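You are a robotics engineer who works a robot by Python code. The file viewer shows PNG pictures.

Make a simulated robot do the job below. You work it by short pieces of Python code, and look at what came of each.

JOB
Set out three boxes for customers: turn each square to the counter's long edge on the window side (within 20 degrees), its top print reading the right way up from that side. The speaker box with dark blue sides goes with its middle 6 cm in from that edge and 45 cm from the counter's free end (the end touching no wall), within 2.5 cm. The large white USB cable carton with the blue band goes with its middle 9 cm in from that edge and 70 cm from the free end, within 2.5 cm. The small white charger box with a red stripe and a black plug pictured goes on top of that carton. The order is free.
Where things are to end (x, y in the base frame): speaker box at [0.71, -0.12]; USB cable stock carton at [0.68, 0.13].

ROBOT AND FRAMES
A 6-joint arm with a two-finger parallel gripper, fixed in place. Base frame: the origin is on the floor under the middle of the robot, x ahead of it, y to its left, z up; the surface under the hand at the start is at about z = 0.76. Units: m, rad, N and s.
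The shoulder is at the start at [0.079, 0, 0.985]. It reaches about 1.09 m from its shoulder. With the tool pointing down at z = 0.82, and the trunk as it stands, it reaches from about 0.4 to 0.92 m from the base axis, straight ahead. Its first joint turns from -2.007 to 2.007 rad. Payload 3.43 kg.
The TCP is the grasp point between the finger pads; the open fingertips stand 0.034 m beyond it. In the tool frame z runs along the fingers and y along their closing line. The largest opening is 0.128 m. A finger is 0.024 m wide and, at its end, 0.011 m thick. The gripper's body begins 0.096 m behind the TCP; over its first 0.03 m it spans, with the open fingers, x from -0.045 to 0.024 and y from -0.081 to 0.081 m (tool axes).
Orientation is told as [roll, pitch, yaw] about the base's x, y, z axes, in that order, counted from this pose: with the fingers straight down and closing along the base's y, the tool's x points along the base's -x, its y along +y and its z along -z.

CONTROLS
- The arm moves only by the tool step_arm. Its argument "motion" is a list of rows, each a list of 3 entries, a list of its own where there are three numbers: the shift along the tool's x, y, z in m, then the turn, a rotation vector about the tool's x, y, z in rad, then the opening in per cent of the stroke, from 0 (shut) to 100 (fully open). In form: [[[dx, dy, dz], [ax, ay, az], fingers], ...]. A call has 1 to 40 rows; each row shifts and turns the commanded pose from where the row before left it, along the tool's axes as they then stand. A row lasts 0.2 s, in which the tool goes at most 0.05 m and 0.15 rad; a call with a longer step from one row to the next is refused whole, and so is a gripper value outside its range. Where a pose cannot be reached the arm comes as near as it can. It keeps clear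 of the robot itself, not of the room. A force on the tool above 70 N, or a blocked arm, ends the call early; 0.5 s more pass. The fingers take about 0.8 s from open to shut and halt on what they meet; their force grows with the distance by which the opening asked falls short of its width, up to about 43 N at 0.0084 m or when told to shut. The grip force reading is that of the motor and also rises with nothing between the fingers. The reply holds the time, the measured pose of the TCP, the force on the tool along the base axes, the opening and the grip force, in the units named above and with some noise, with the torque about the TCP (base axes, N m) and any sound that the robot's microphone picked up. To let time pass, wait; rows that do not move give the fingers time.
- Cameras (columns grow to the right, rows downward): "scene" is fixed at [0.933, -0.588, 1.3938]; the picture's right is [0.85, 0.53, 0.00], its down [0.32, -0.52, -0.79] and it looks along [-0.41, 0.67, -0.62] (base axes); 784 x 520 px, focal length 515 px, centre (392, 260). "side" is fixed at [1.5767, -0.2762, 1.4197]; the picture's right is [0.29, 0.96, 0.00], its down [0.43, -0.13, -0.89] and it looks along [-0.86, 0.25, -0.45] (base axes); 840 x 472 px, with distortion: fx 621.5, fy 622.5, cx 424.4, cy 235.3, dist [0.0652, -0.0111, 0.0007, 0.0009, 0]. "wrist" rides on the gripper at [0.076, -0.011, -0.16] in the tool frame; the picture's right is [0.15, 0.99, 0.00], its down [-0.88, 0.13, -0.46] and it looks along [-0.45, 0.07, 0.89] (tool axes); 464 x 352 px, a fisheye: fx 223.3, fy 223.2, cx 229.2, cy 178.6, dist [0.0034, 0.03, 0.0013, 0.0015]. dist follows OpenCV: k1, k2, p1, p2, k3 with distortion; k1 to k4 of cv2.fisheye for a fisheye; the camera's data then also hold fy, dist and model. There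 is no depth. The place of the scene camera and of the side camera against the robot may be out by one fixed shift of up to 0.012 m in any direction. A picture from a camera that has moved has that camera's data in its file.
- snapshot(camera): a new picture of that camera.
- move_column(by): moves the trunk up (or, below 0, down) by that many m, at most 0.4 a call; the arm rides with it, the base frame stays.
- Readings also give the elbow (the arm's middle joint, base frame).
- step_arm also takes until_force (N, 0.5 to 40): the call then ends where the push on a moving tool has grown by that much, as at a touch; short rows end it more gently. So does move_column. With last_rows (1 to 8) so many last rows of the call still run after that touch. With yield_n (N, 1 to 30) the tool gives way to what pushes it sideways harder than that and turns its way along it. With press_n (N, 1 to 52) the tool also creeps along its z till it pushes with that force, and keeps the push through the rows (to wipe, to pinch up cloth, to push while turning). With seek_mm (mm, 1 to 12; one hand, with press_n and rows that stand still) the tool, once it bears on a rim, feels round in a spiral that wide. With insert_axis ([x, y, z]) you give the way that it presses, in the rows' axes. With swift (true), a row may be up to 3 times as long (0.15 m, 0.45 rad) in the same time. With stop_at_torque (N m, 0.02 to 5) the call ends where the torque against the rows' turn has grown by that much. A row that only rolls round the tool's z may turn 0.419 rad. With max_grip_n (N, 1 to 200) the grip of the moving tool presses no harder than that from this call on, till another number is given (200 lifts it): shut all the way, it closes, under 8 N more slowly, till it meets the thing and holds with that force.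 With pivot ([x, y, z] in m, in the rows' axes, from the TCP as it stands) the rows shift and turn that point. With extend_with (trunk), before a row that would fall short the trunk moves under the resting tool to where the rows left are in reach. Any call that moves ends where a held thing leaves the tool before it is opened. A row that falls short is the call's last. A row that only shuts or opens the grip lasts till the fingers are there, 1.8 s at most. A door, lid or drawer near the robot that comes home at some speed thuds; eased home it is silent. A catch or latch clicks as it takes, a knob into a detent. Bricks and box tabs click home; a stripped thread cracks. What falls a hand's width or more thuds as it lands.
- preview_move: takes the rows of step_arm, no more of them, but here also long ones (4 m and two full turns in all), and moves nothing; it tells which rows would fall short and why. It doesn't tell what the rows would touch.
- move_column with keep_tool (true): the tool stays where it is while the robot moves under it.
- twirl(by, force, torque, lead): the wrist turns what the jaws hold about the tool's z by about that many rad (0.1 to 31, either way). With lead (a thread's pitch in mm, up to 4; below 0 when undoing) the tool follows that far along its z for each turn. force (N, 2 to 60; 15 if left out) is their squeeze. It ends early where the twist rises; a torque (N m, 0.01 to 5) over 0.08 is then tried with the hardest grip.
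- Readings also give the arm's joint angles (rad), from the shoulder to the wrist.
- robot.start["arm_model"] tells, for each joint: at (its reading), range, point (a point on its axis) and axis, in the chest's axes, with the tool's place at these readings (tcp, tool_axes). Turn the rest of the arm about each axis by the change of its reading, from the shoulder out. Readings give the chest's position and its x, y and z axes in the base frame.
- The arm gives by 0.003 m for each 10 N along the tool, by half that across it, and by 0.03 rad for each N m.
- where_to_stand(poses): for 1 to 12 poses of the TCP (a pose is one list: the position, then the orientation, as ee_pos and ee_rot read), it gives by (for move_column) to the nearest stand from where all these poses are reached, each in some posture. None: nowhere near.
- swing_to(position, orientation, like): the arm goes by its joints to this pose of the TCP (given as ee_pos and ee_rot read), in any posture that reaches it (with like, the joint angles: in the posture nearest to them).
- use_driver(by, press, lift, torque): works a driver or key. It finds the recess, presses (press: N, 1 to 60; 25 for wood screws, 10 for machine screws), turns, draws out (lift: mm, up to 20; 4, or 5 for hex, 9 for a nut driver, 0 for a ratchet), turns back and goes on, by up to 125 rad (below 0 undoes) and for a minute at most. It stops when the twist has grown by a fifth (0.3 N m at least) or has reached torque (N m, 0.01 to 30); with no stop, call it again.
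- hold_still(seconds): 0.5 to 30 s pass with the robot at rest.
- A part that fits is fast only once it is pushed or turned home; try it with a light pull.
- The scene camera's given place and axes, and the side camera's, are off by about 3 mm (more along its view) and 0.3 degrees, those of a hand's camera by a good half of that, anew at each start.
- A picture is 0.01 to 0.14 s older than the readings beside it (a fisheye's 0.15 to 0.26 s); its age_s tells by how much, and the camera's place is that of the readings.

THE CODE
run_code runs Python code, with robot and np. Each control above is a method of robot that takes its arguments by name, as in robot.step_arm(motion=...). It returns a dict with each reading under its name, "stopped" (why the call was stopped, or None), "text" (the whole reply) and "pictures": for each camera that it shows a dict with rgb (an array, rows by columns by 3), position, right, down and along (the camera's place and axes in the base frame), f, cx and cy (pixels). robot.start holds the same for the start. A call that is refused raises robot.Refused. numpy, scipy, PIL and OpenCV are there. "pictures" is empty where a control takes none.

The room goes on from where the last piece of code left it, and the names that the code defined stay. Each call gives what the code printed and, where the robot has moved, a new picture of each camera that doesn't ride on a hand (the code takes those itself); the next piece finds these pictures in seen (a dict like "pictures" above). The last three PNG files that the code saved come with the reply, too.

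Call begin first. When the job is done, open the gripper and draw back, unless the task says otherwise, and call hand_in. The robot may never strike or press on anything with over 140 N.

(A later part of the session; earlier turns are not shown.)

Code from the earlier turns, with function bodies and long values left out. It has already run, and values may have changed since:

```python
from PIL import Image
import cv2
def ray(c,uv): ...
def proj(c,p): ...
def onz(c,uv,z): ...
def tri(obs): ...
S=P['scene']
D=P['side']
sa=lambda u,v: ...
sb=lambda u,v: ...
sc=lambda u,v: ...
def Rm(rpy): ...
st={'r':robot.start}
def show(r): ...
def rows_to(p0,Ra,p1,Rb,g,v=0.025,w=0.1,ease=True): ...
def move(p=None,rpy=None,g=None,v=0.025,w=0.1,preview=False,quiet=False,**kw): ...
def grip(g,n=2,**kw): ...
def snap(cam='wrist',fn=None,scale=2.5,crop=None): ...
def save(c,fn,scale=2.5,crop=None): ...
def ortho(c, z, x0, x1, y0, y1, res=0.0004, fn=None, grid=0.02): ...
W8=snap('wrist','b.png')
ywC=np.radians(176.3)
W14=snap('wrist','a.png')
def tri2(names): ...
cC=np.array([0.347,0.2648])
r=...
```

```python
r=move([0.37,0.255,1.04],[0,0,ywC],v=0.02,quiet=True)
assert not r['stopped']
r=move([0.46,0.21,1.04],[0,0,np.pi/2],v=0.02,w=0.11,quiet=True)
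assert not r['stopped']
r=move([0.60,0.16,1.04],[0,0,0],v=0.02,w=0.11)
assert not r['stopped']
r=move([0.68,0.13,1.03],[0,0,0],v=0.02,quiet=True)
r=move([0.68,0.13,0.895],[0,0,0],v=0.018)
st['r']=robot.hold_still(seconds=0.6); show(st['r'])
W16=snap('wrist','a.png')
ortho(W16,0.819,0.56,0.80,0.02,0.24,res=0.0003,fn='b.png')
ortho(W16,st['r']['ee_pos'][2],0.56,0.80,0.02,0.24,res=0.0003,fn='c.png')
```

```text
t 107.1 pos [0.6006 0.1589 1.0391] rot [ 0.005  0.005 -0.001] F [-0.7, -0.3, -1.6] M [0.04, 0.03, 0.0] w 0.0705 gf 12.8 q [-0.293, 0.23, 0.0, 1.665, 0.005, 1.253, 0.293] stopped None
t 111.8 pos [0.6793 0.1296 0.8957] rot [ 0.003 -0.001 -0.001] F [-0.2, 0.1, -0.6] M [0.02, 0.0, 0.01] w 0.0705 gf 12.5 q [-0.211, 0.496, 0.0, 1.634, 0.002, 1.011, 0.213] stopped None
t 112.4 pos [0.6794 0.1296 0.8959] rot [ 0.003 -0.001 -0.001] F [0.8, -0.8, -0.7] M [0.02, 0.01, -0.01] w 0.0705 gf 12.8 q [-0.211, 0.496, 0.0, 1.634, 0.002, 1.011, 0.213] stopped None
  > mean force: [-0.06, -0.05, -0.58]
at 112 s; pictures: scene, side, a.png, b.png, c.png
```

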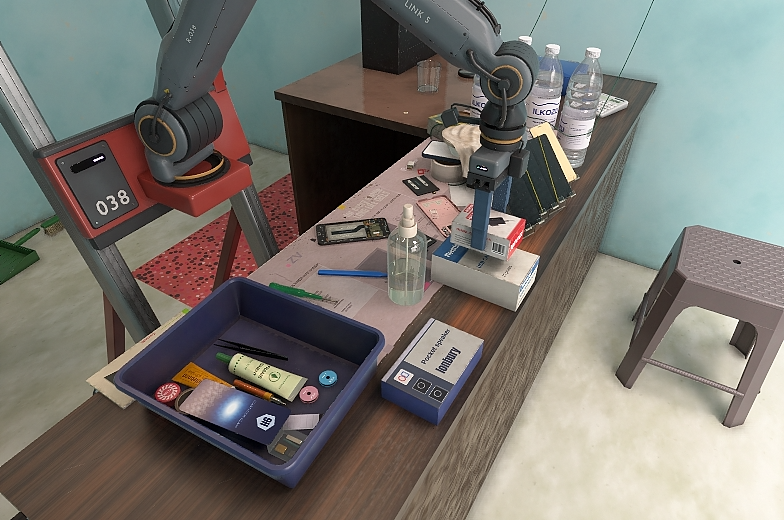

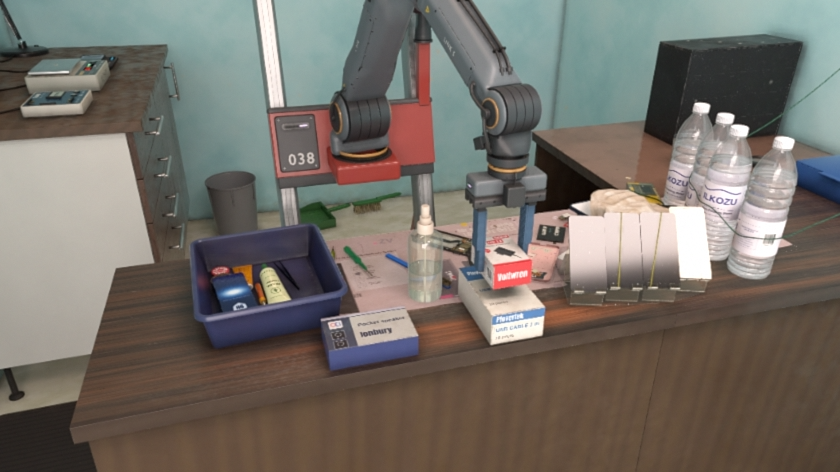

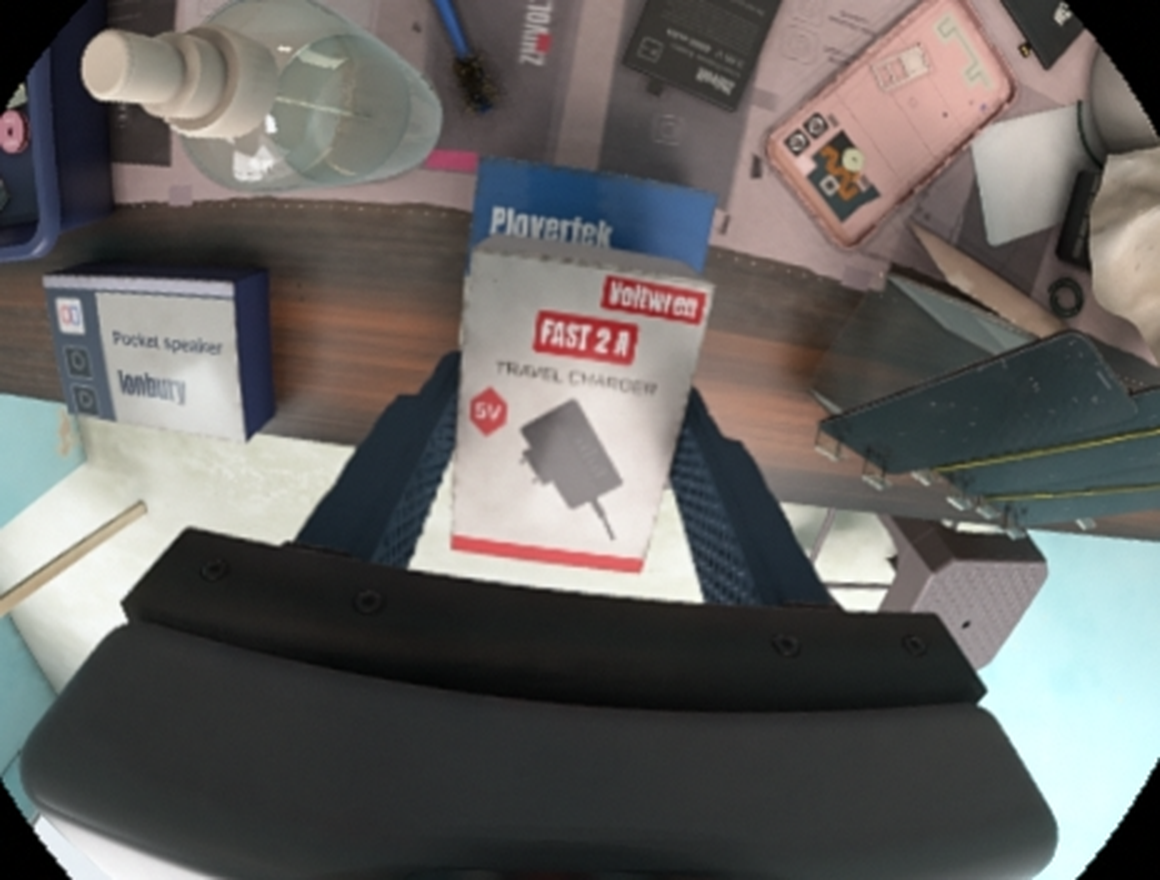

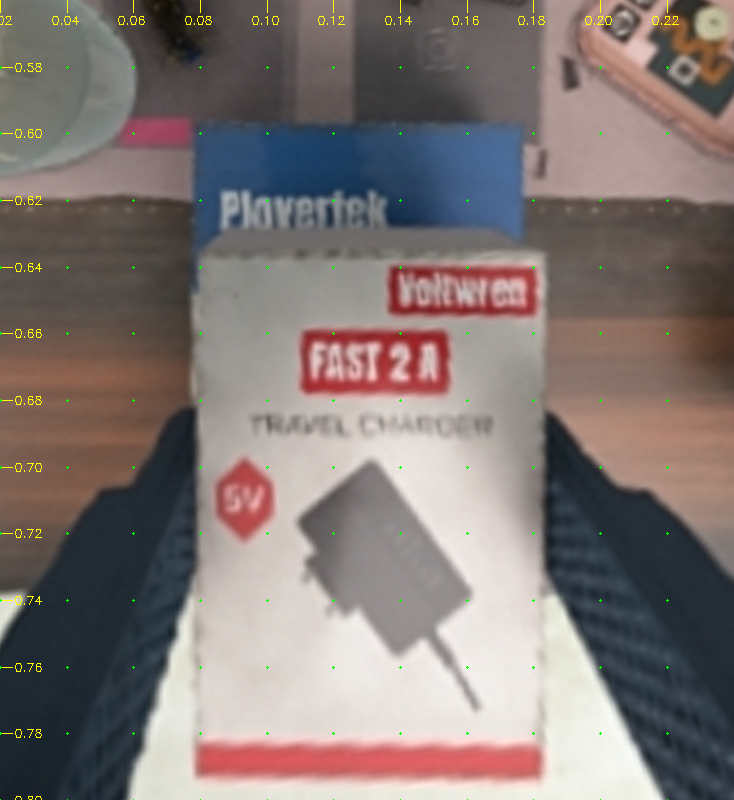

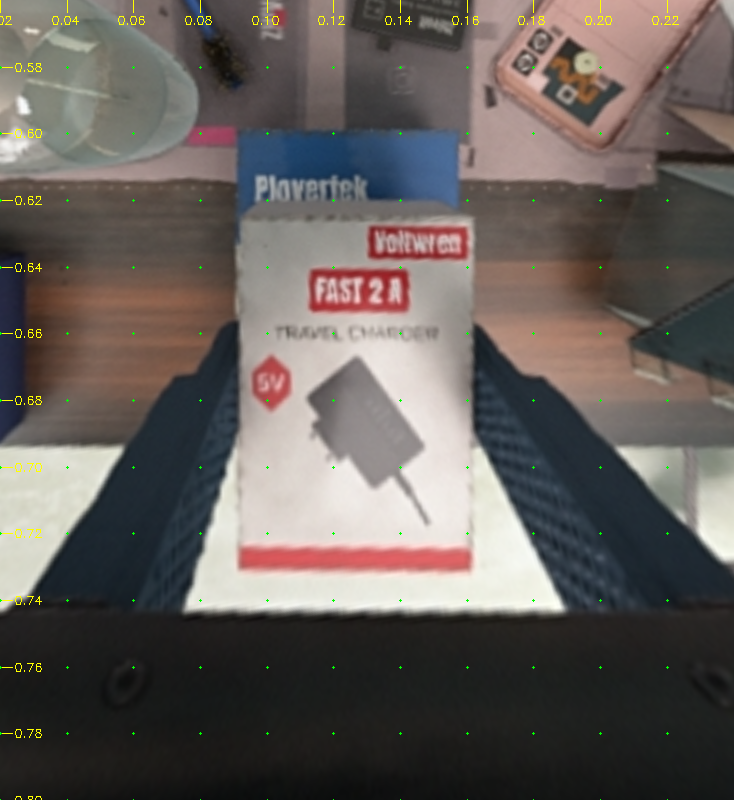

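```python
r=move([0.681,0.130,0.874],[0,0,0],v=0.005,until_force=4)
if not r['stopped']:
    r=move([0.681,0.130,0.857],[0,0,0],v=0.0012,until_force=3.5)
st['r']=robot.hold_still(seconds=0.6); show(st['r'])
W17=snap('wrist','a.png')
```

```text
t 114.3 pos [0.6808 0.1296 0.8726] rot [-0.008 -0.005 -0.001] F [1.0, -0.1, -1.3] M [0.02, -0.02, 0.0] w 0.0705 gf 12.9 q [-0.215, 0.524, 0.0, 1.648, -0.009, 0.965, 0.222] stopped None
t 116.8 pos [0.6817 0.1292 0.8667] rot [-0.003  0.003 -0.002] F [-0.2, 0.8, 0.7] M [0.01, -0.01, 0.01] w 0.0705 gf 12.9 q [-0.211, 0.536, 0.0, 1.646, -0.002, 0.963, 0.215] stopped stopped in row 10: the force on the tool changed by as much as was asked; the commanded pose now lies on the row's line, as far along as the tool got
  > stopped in row 10: the force on the tool changed by as much as was asked; the commanded pose now lies on the row's line, as far along as the tool got
t 117.4 pos [0.6818 0.1292 0.8667] rot [-0.003  0.003 -0.002] F [0.2, 0.6, 1.3] M [0.0, 0.04, 0.04] w 0.0705 gf 12.8 q [-0.213, 0.536, 0.0, 1.646, -0.003, 0.963, 0.216] stopped None
  > mean force: [-0.01, -0.28, 0.69]
at 117 s; pictures: scene, side, a.png
```

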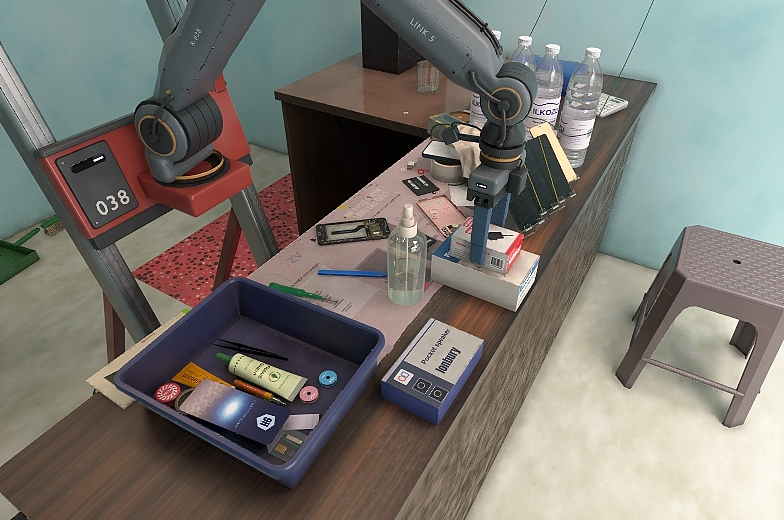

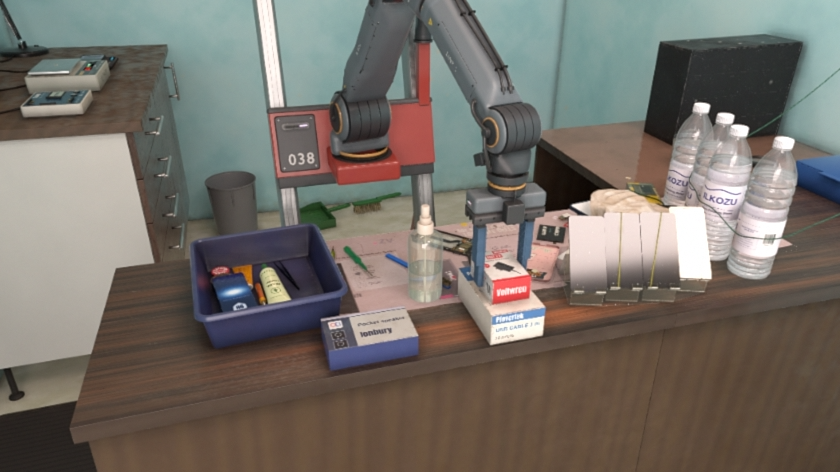

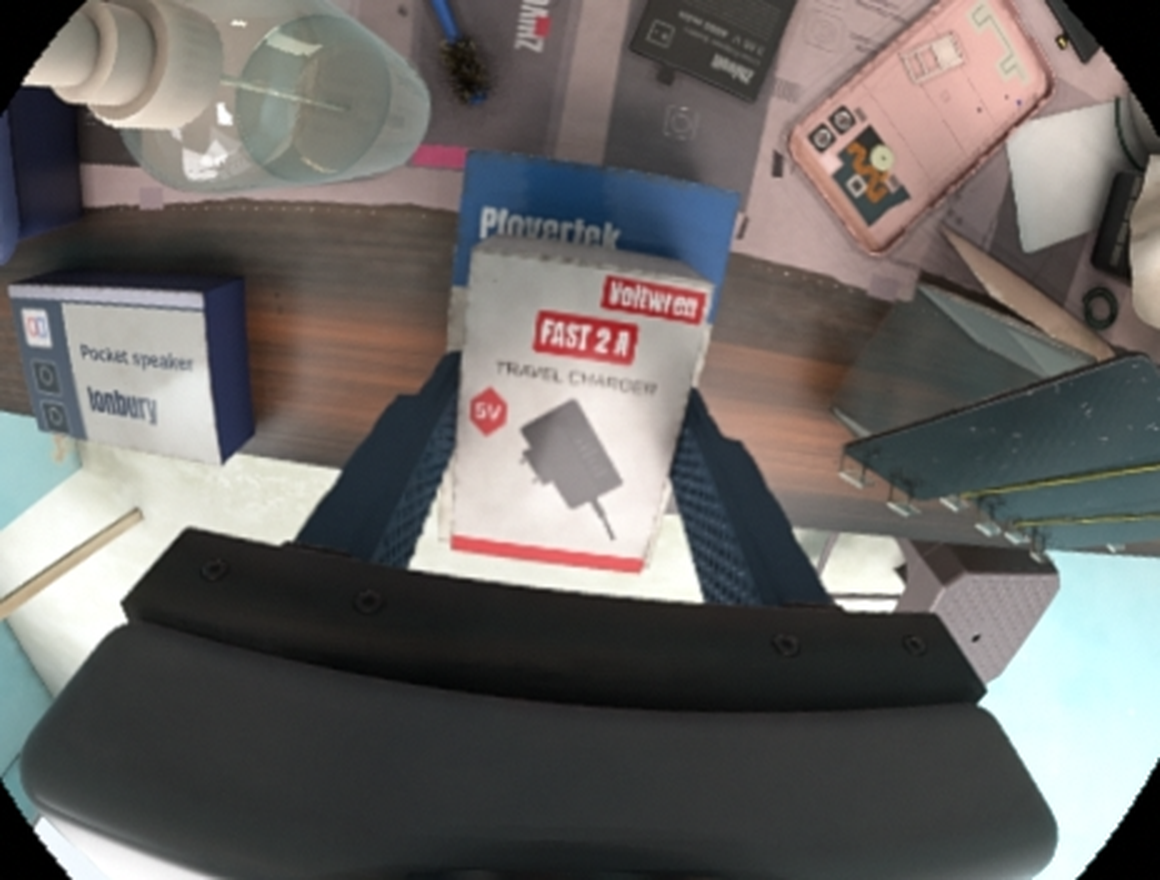

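```python
grip(85,n=3)
move([0.6815,0.1295,0.93],[0,0,0],v=0.012,quiet=True)
move([0.69,0.13,1.05],[0,0,0],g=100,v=0.02,quiet=True)
move([0.72,0.02,1.06],[0,0,0],v=0.02)
st['r']=robot.hold_still(seconds=0.8)
W18=snap('wrist')
A=ortho(W18,0.798,0.56,0.82,-0.24,0.0,res=0.0005)
B=ortho(W18,0.821,0.56,0.82,0.04,0.24,res=0.0005)
C=ortho(W18,0.866,0.56,0.82,0.04,0.24,res=0.0005)
Image.fromarray(np.hstack([A,B,C])).save('a.png')
print('free-end corner',onz(W8,sc(112,289),0.761))
move([0.44,0.30,1.08],[0,0,0],v=0.025)
st['r']=robot.hold_still(seconds=1.5); show(st['r'])
Sf=snap('scene');Df=snap('side','b.png',4.5,(300,180,620,400))
d=np.abs(cv2.GaussianBlur(Sf['rgb'],(0,0),1).astype(int)-cv2.GaussianBlur(S['rgb'],(0,0),1).astype(int)).max(2)
d2=np.abs(cv2.GaussianBlur(Df['rgb'],(0,0),1).astype(int)-cv2.GaussianBlur(D['rgb'],(0,0),1).astype(int)).max(2)
Image.fromarray(np.clip(np.vstack([np.pad(d,((0,0),(0,56))),d2])*4,0,255).astype(np.uint8)).save('c.png')
```

```text
t 118.8 pos [0.6818 0.1292 0.8666] rot [-0.003  0.003 -0.002] F [-0.1, -0.2, -0.4] M [-0.03, -0.03, -0.02] w 0.1086 gf 0.2 q [-0.213, 0.538, 0.0, 1.646, -0.003, 0.963, 0.216] stopped None
  > mean force: [0.13, 0.3, 0.34]
t 125.0 pos [0.719  0.0185 1.0588] rot [0.001 0.001 0.001] F [-0.2, 0.4, 0.8] M [-0.02, -0.01, 0.01] w 0.1275 gf 0.0 q [-0.03, 0.452, 0.0, 1.299, 0.003, 1.393, 0.028] stopped None
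free-end corner [ 0.7691 -0.571   0.761 ]
t 129.8 pos [0.4411 0.3001 1.0827] rot [-0.001 -0.001  0.001] F [0.4, 1.1, -0.6] M [0.0, 0.02, 0.03] w 0.1275 gf 0.0 q [-0.693, 0.031, 0.0, 1.803, 0.0, 1.307, 0.691] stopped None
t 131.3 pos [0.4415 0.2999 1.0827] rot [0.001 0.001 0.001] F [0.4, -0.5, -0.5] M [-0.02, 0.03, 0.01] w 0.1275 gf 0.0 q [-0.691, 0.031, 0.0, 1.803, 0.003, 1.309, 0.688] stopped None
  > mean force: [0.01, 0.0, -0.04]
at 131 s; pictures: scene, side, a.png, b.png, c.png
```

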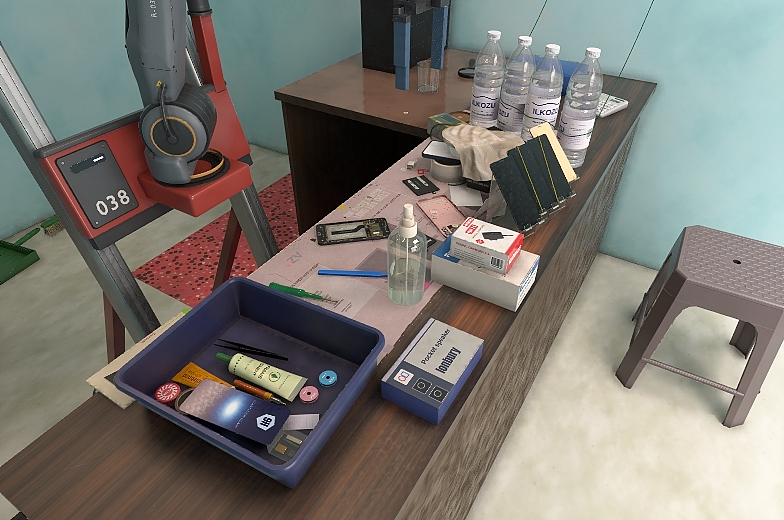

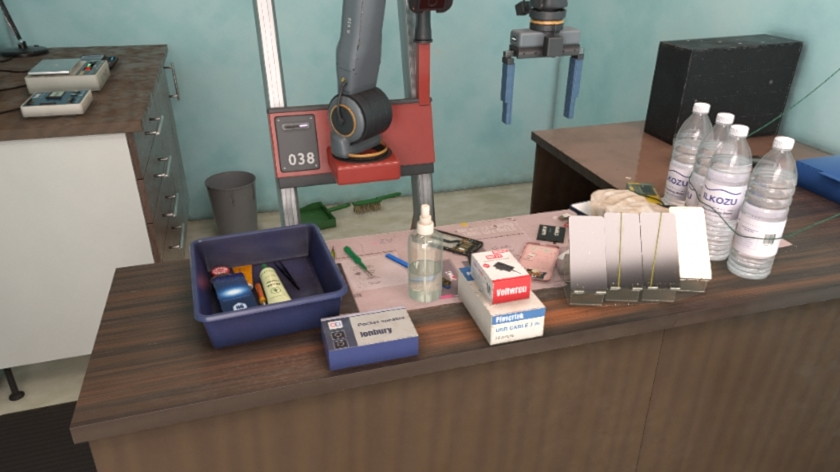

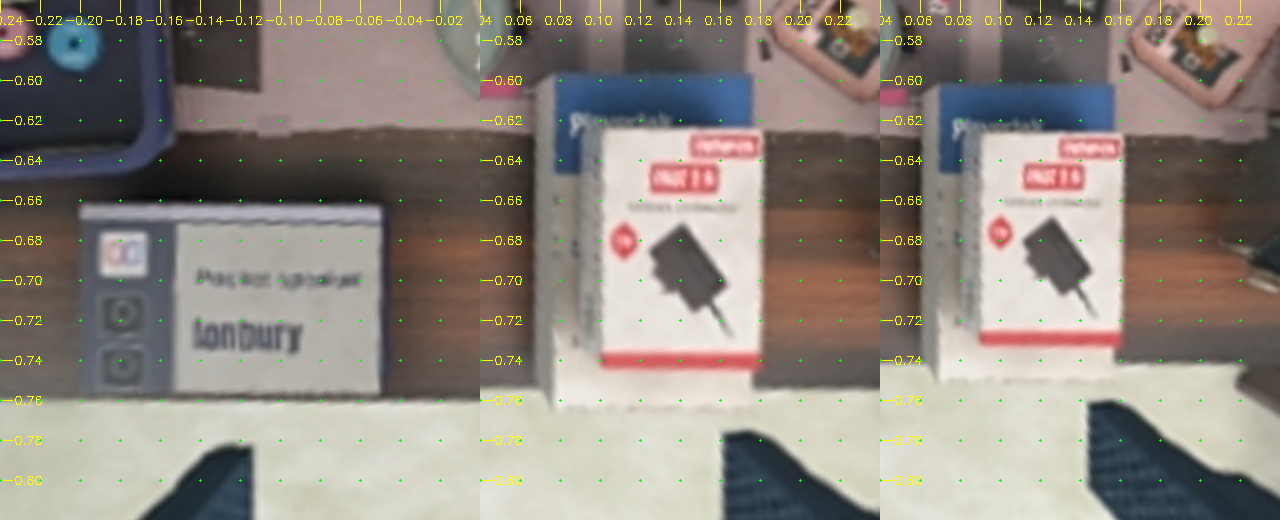

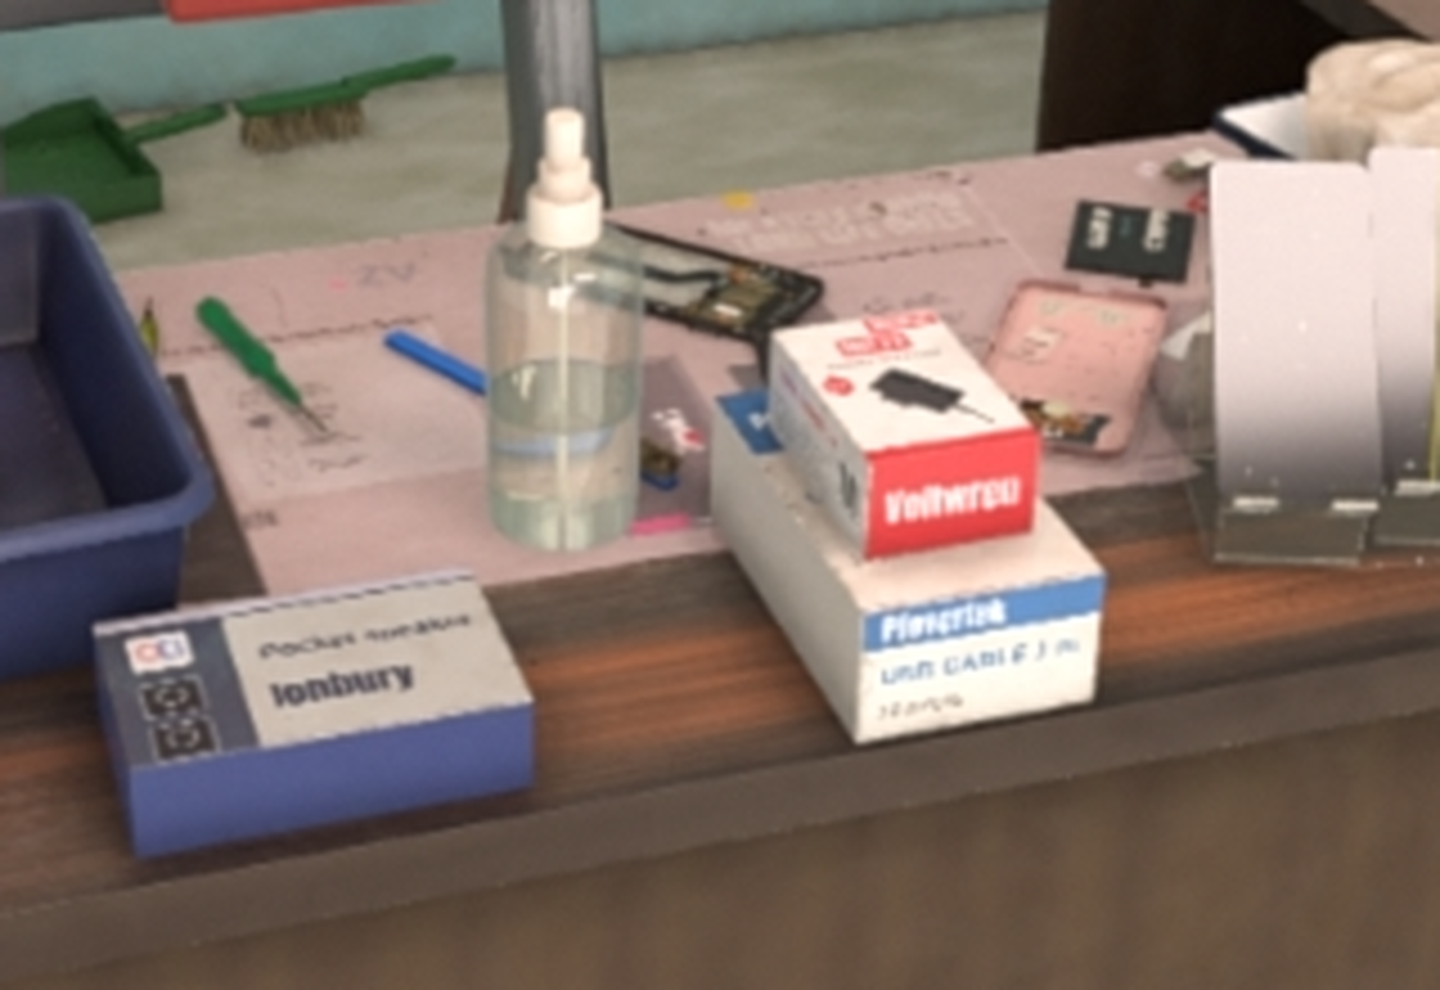

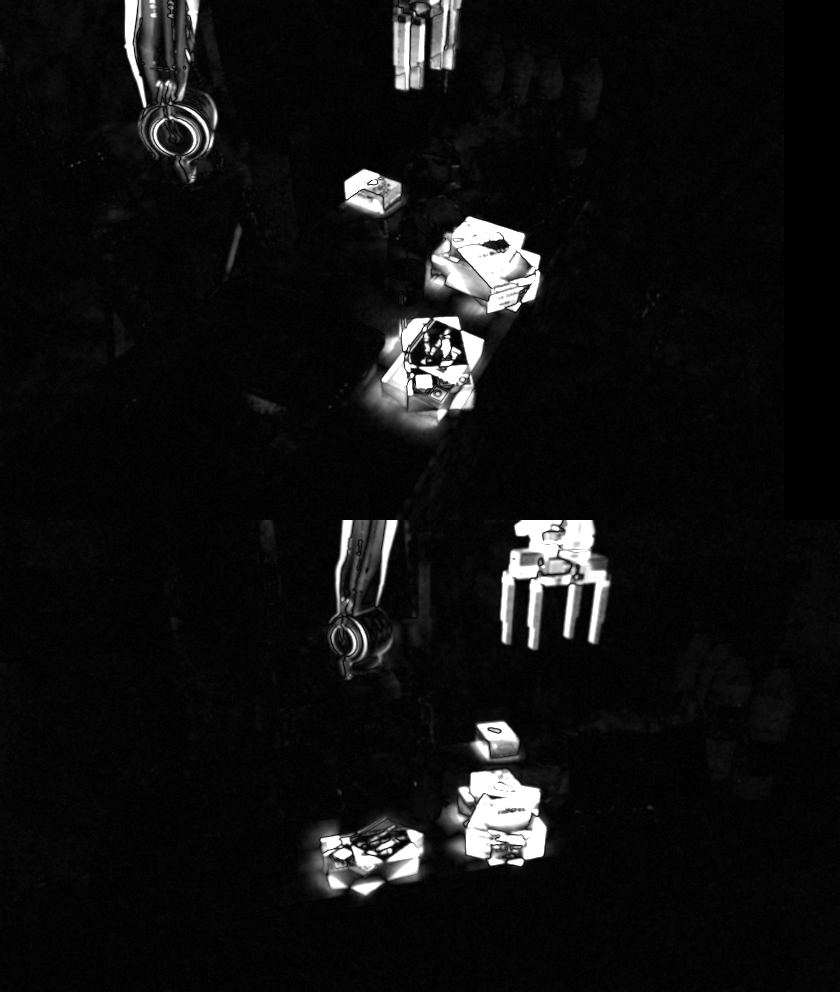

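Request:
hand_in()

```text
Handed in.
```

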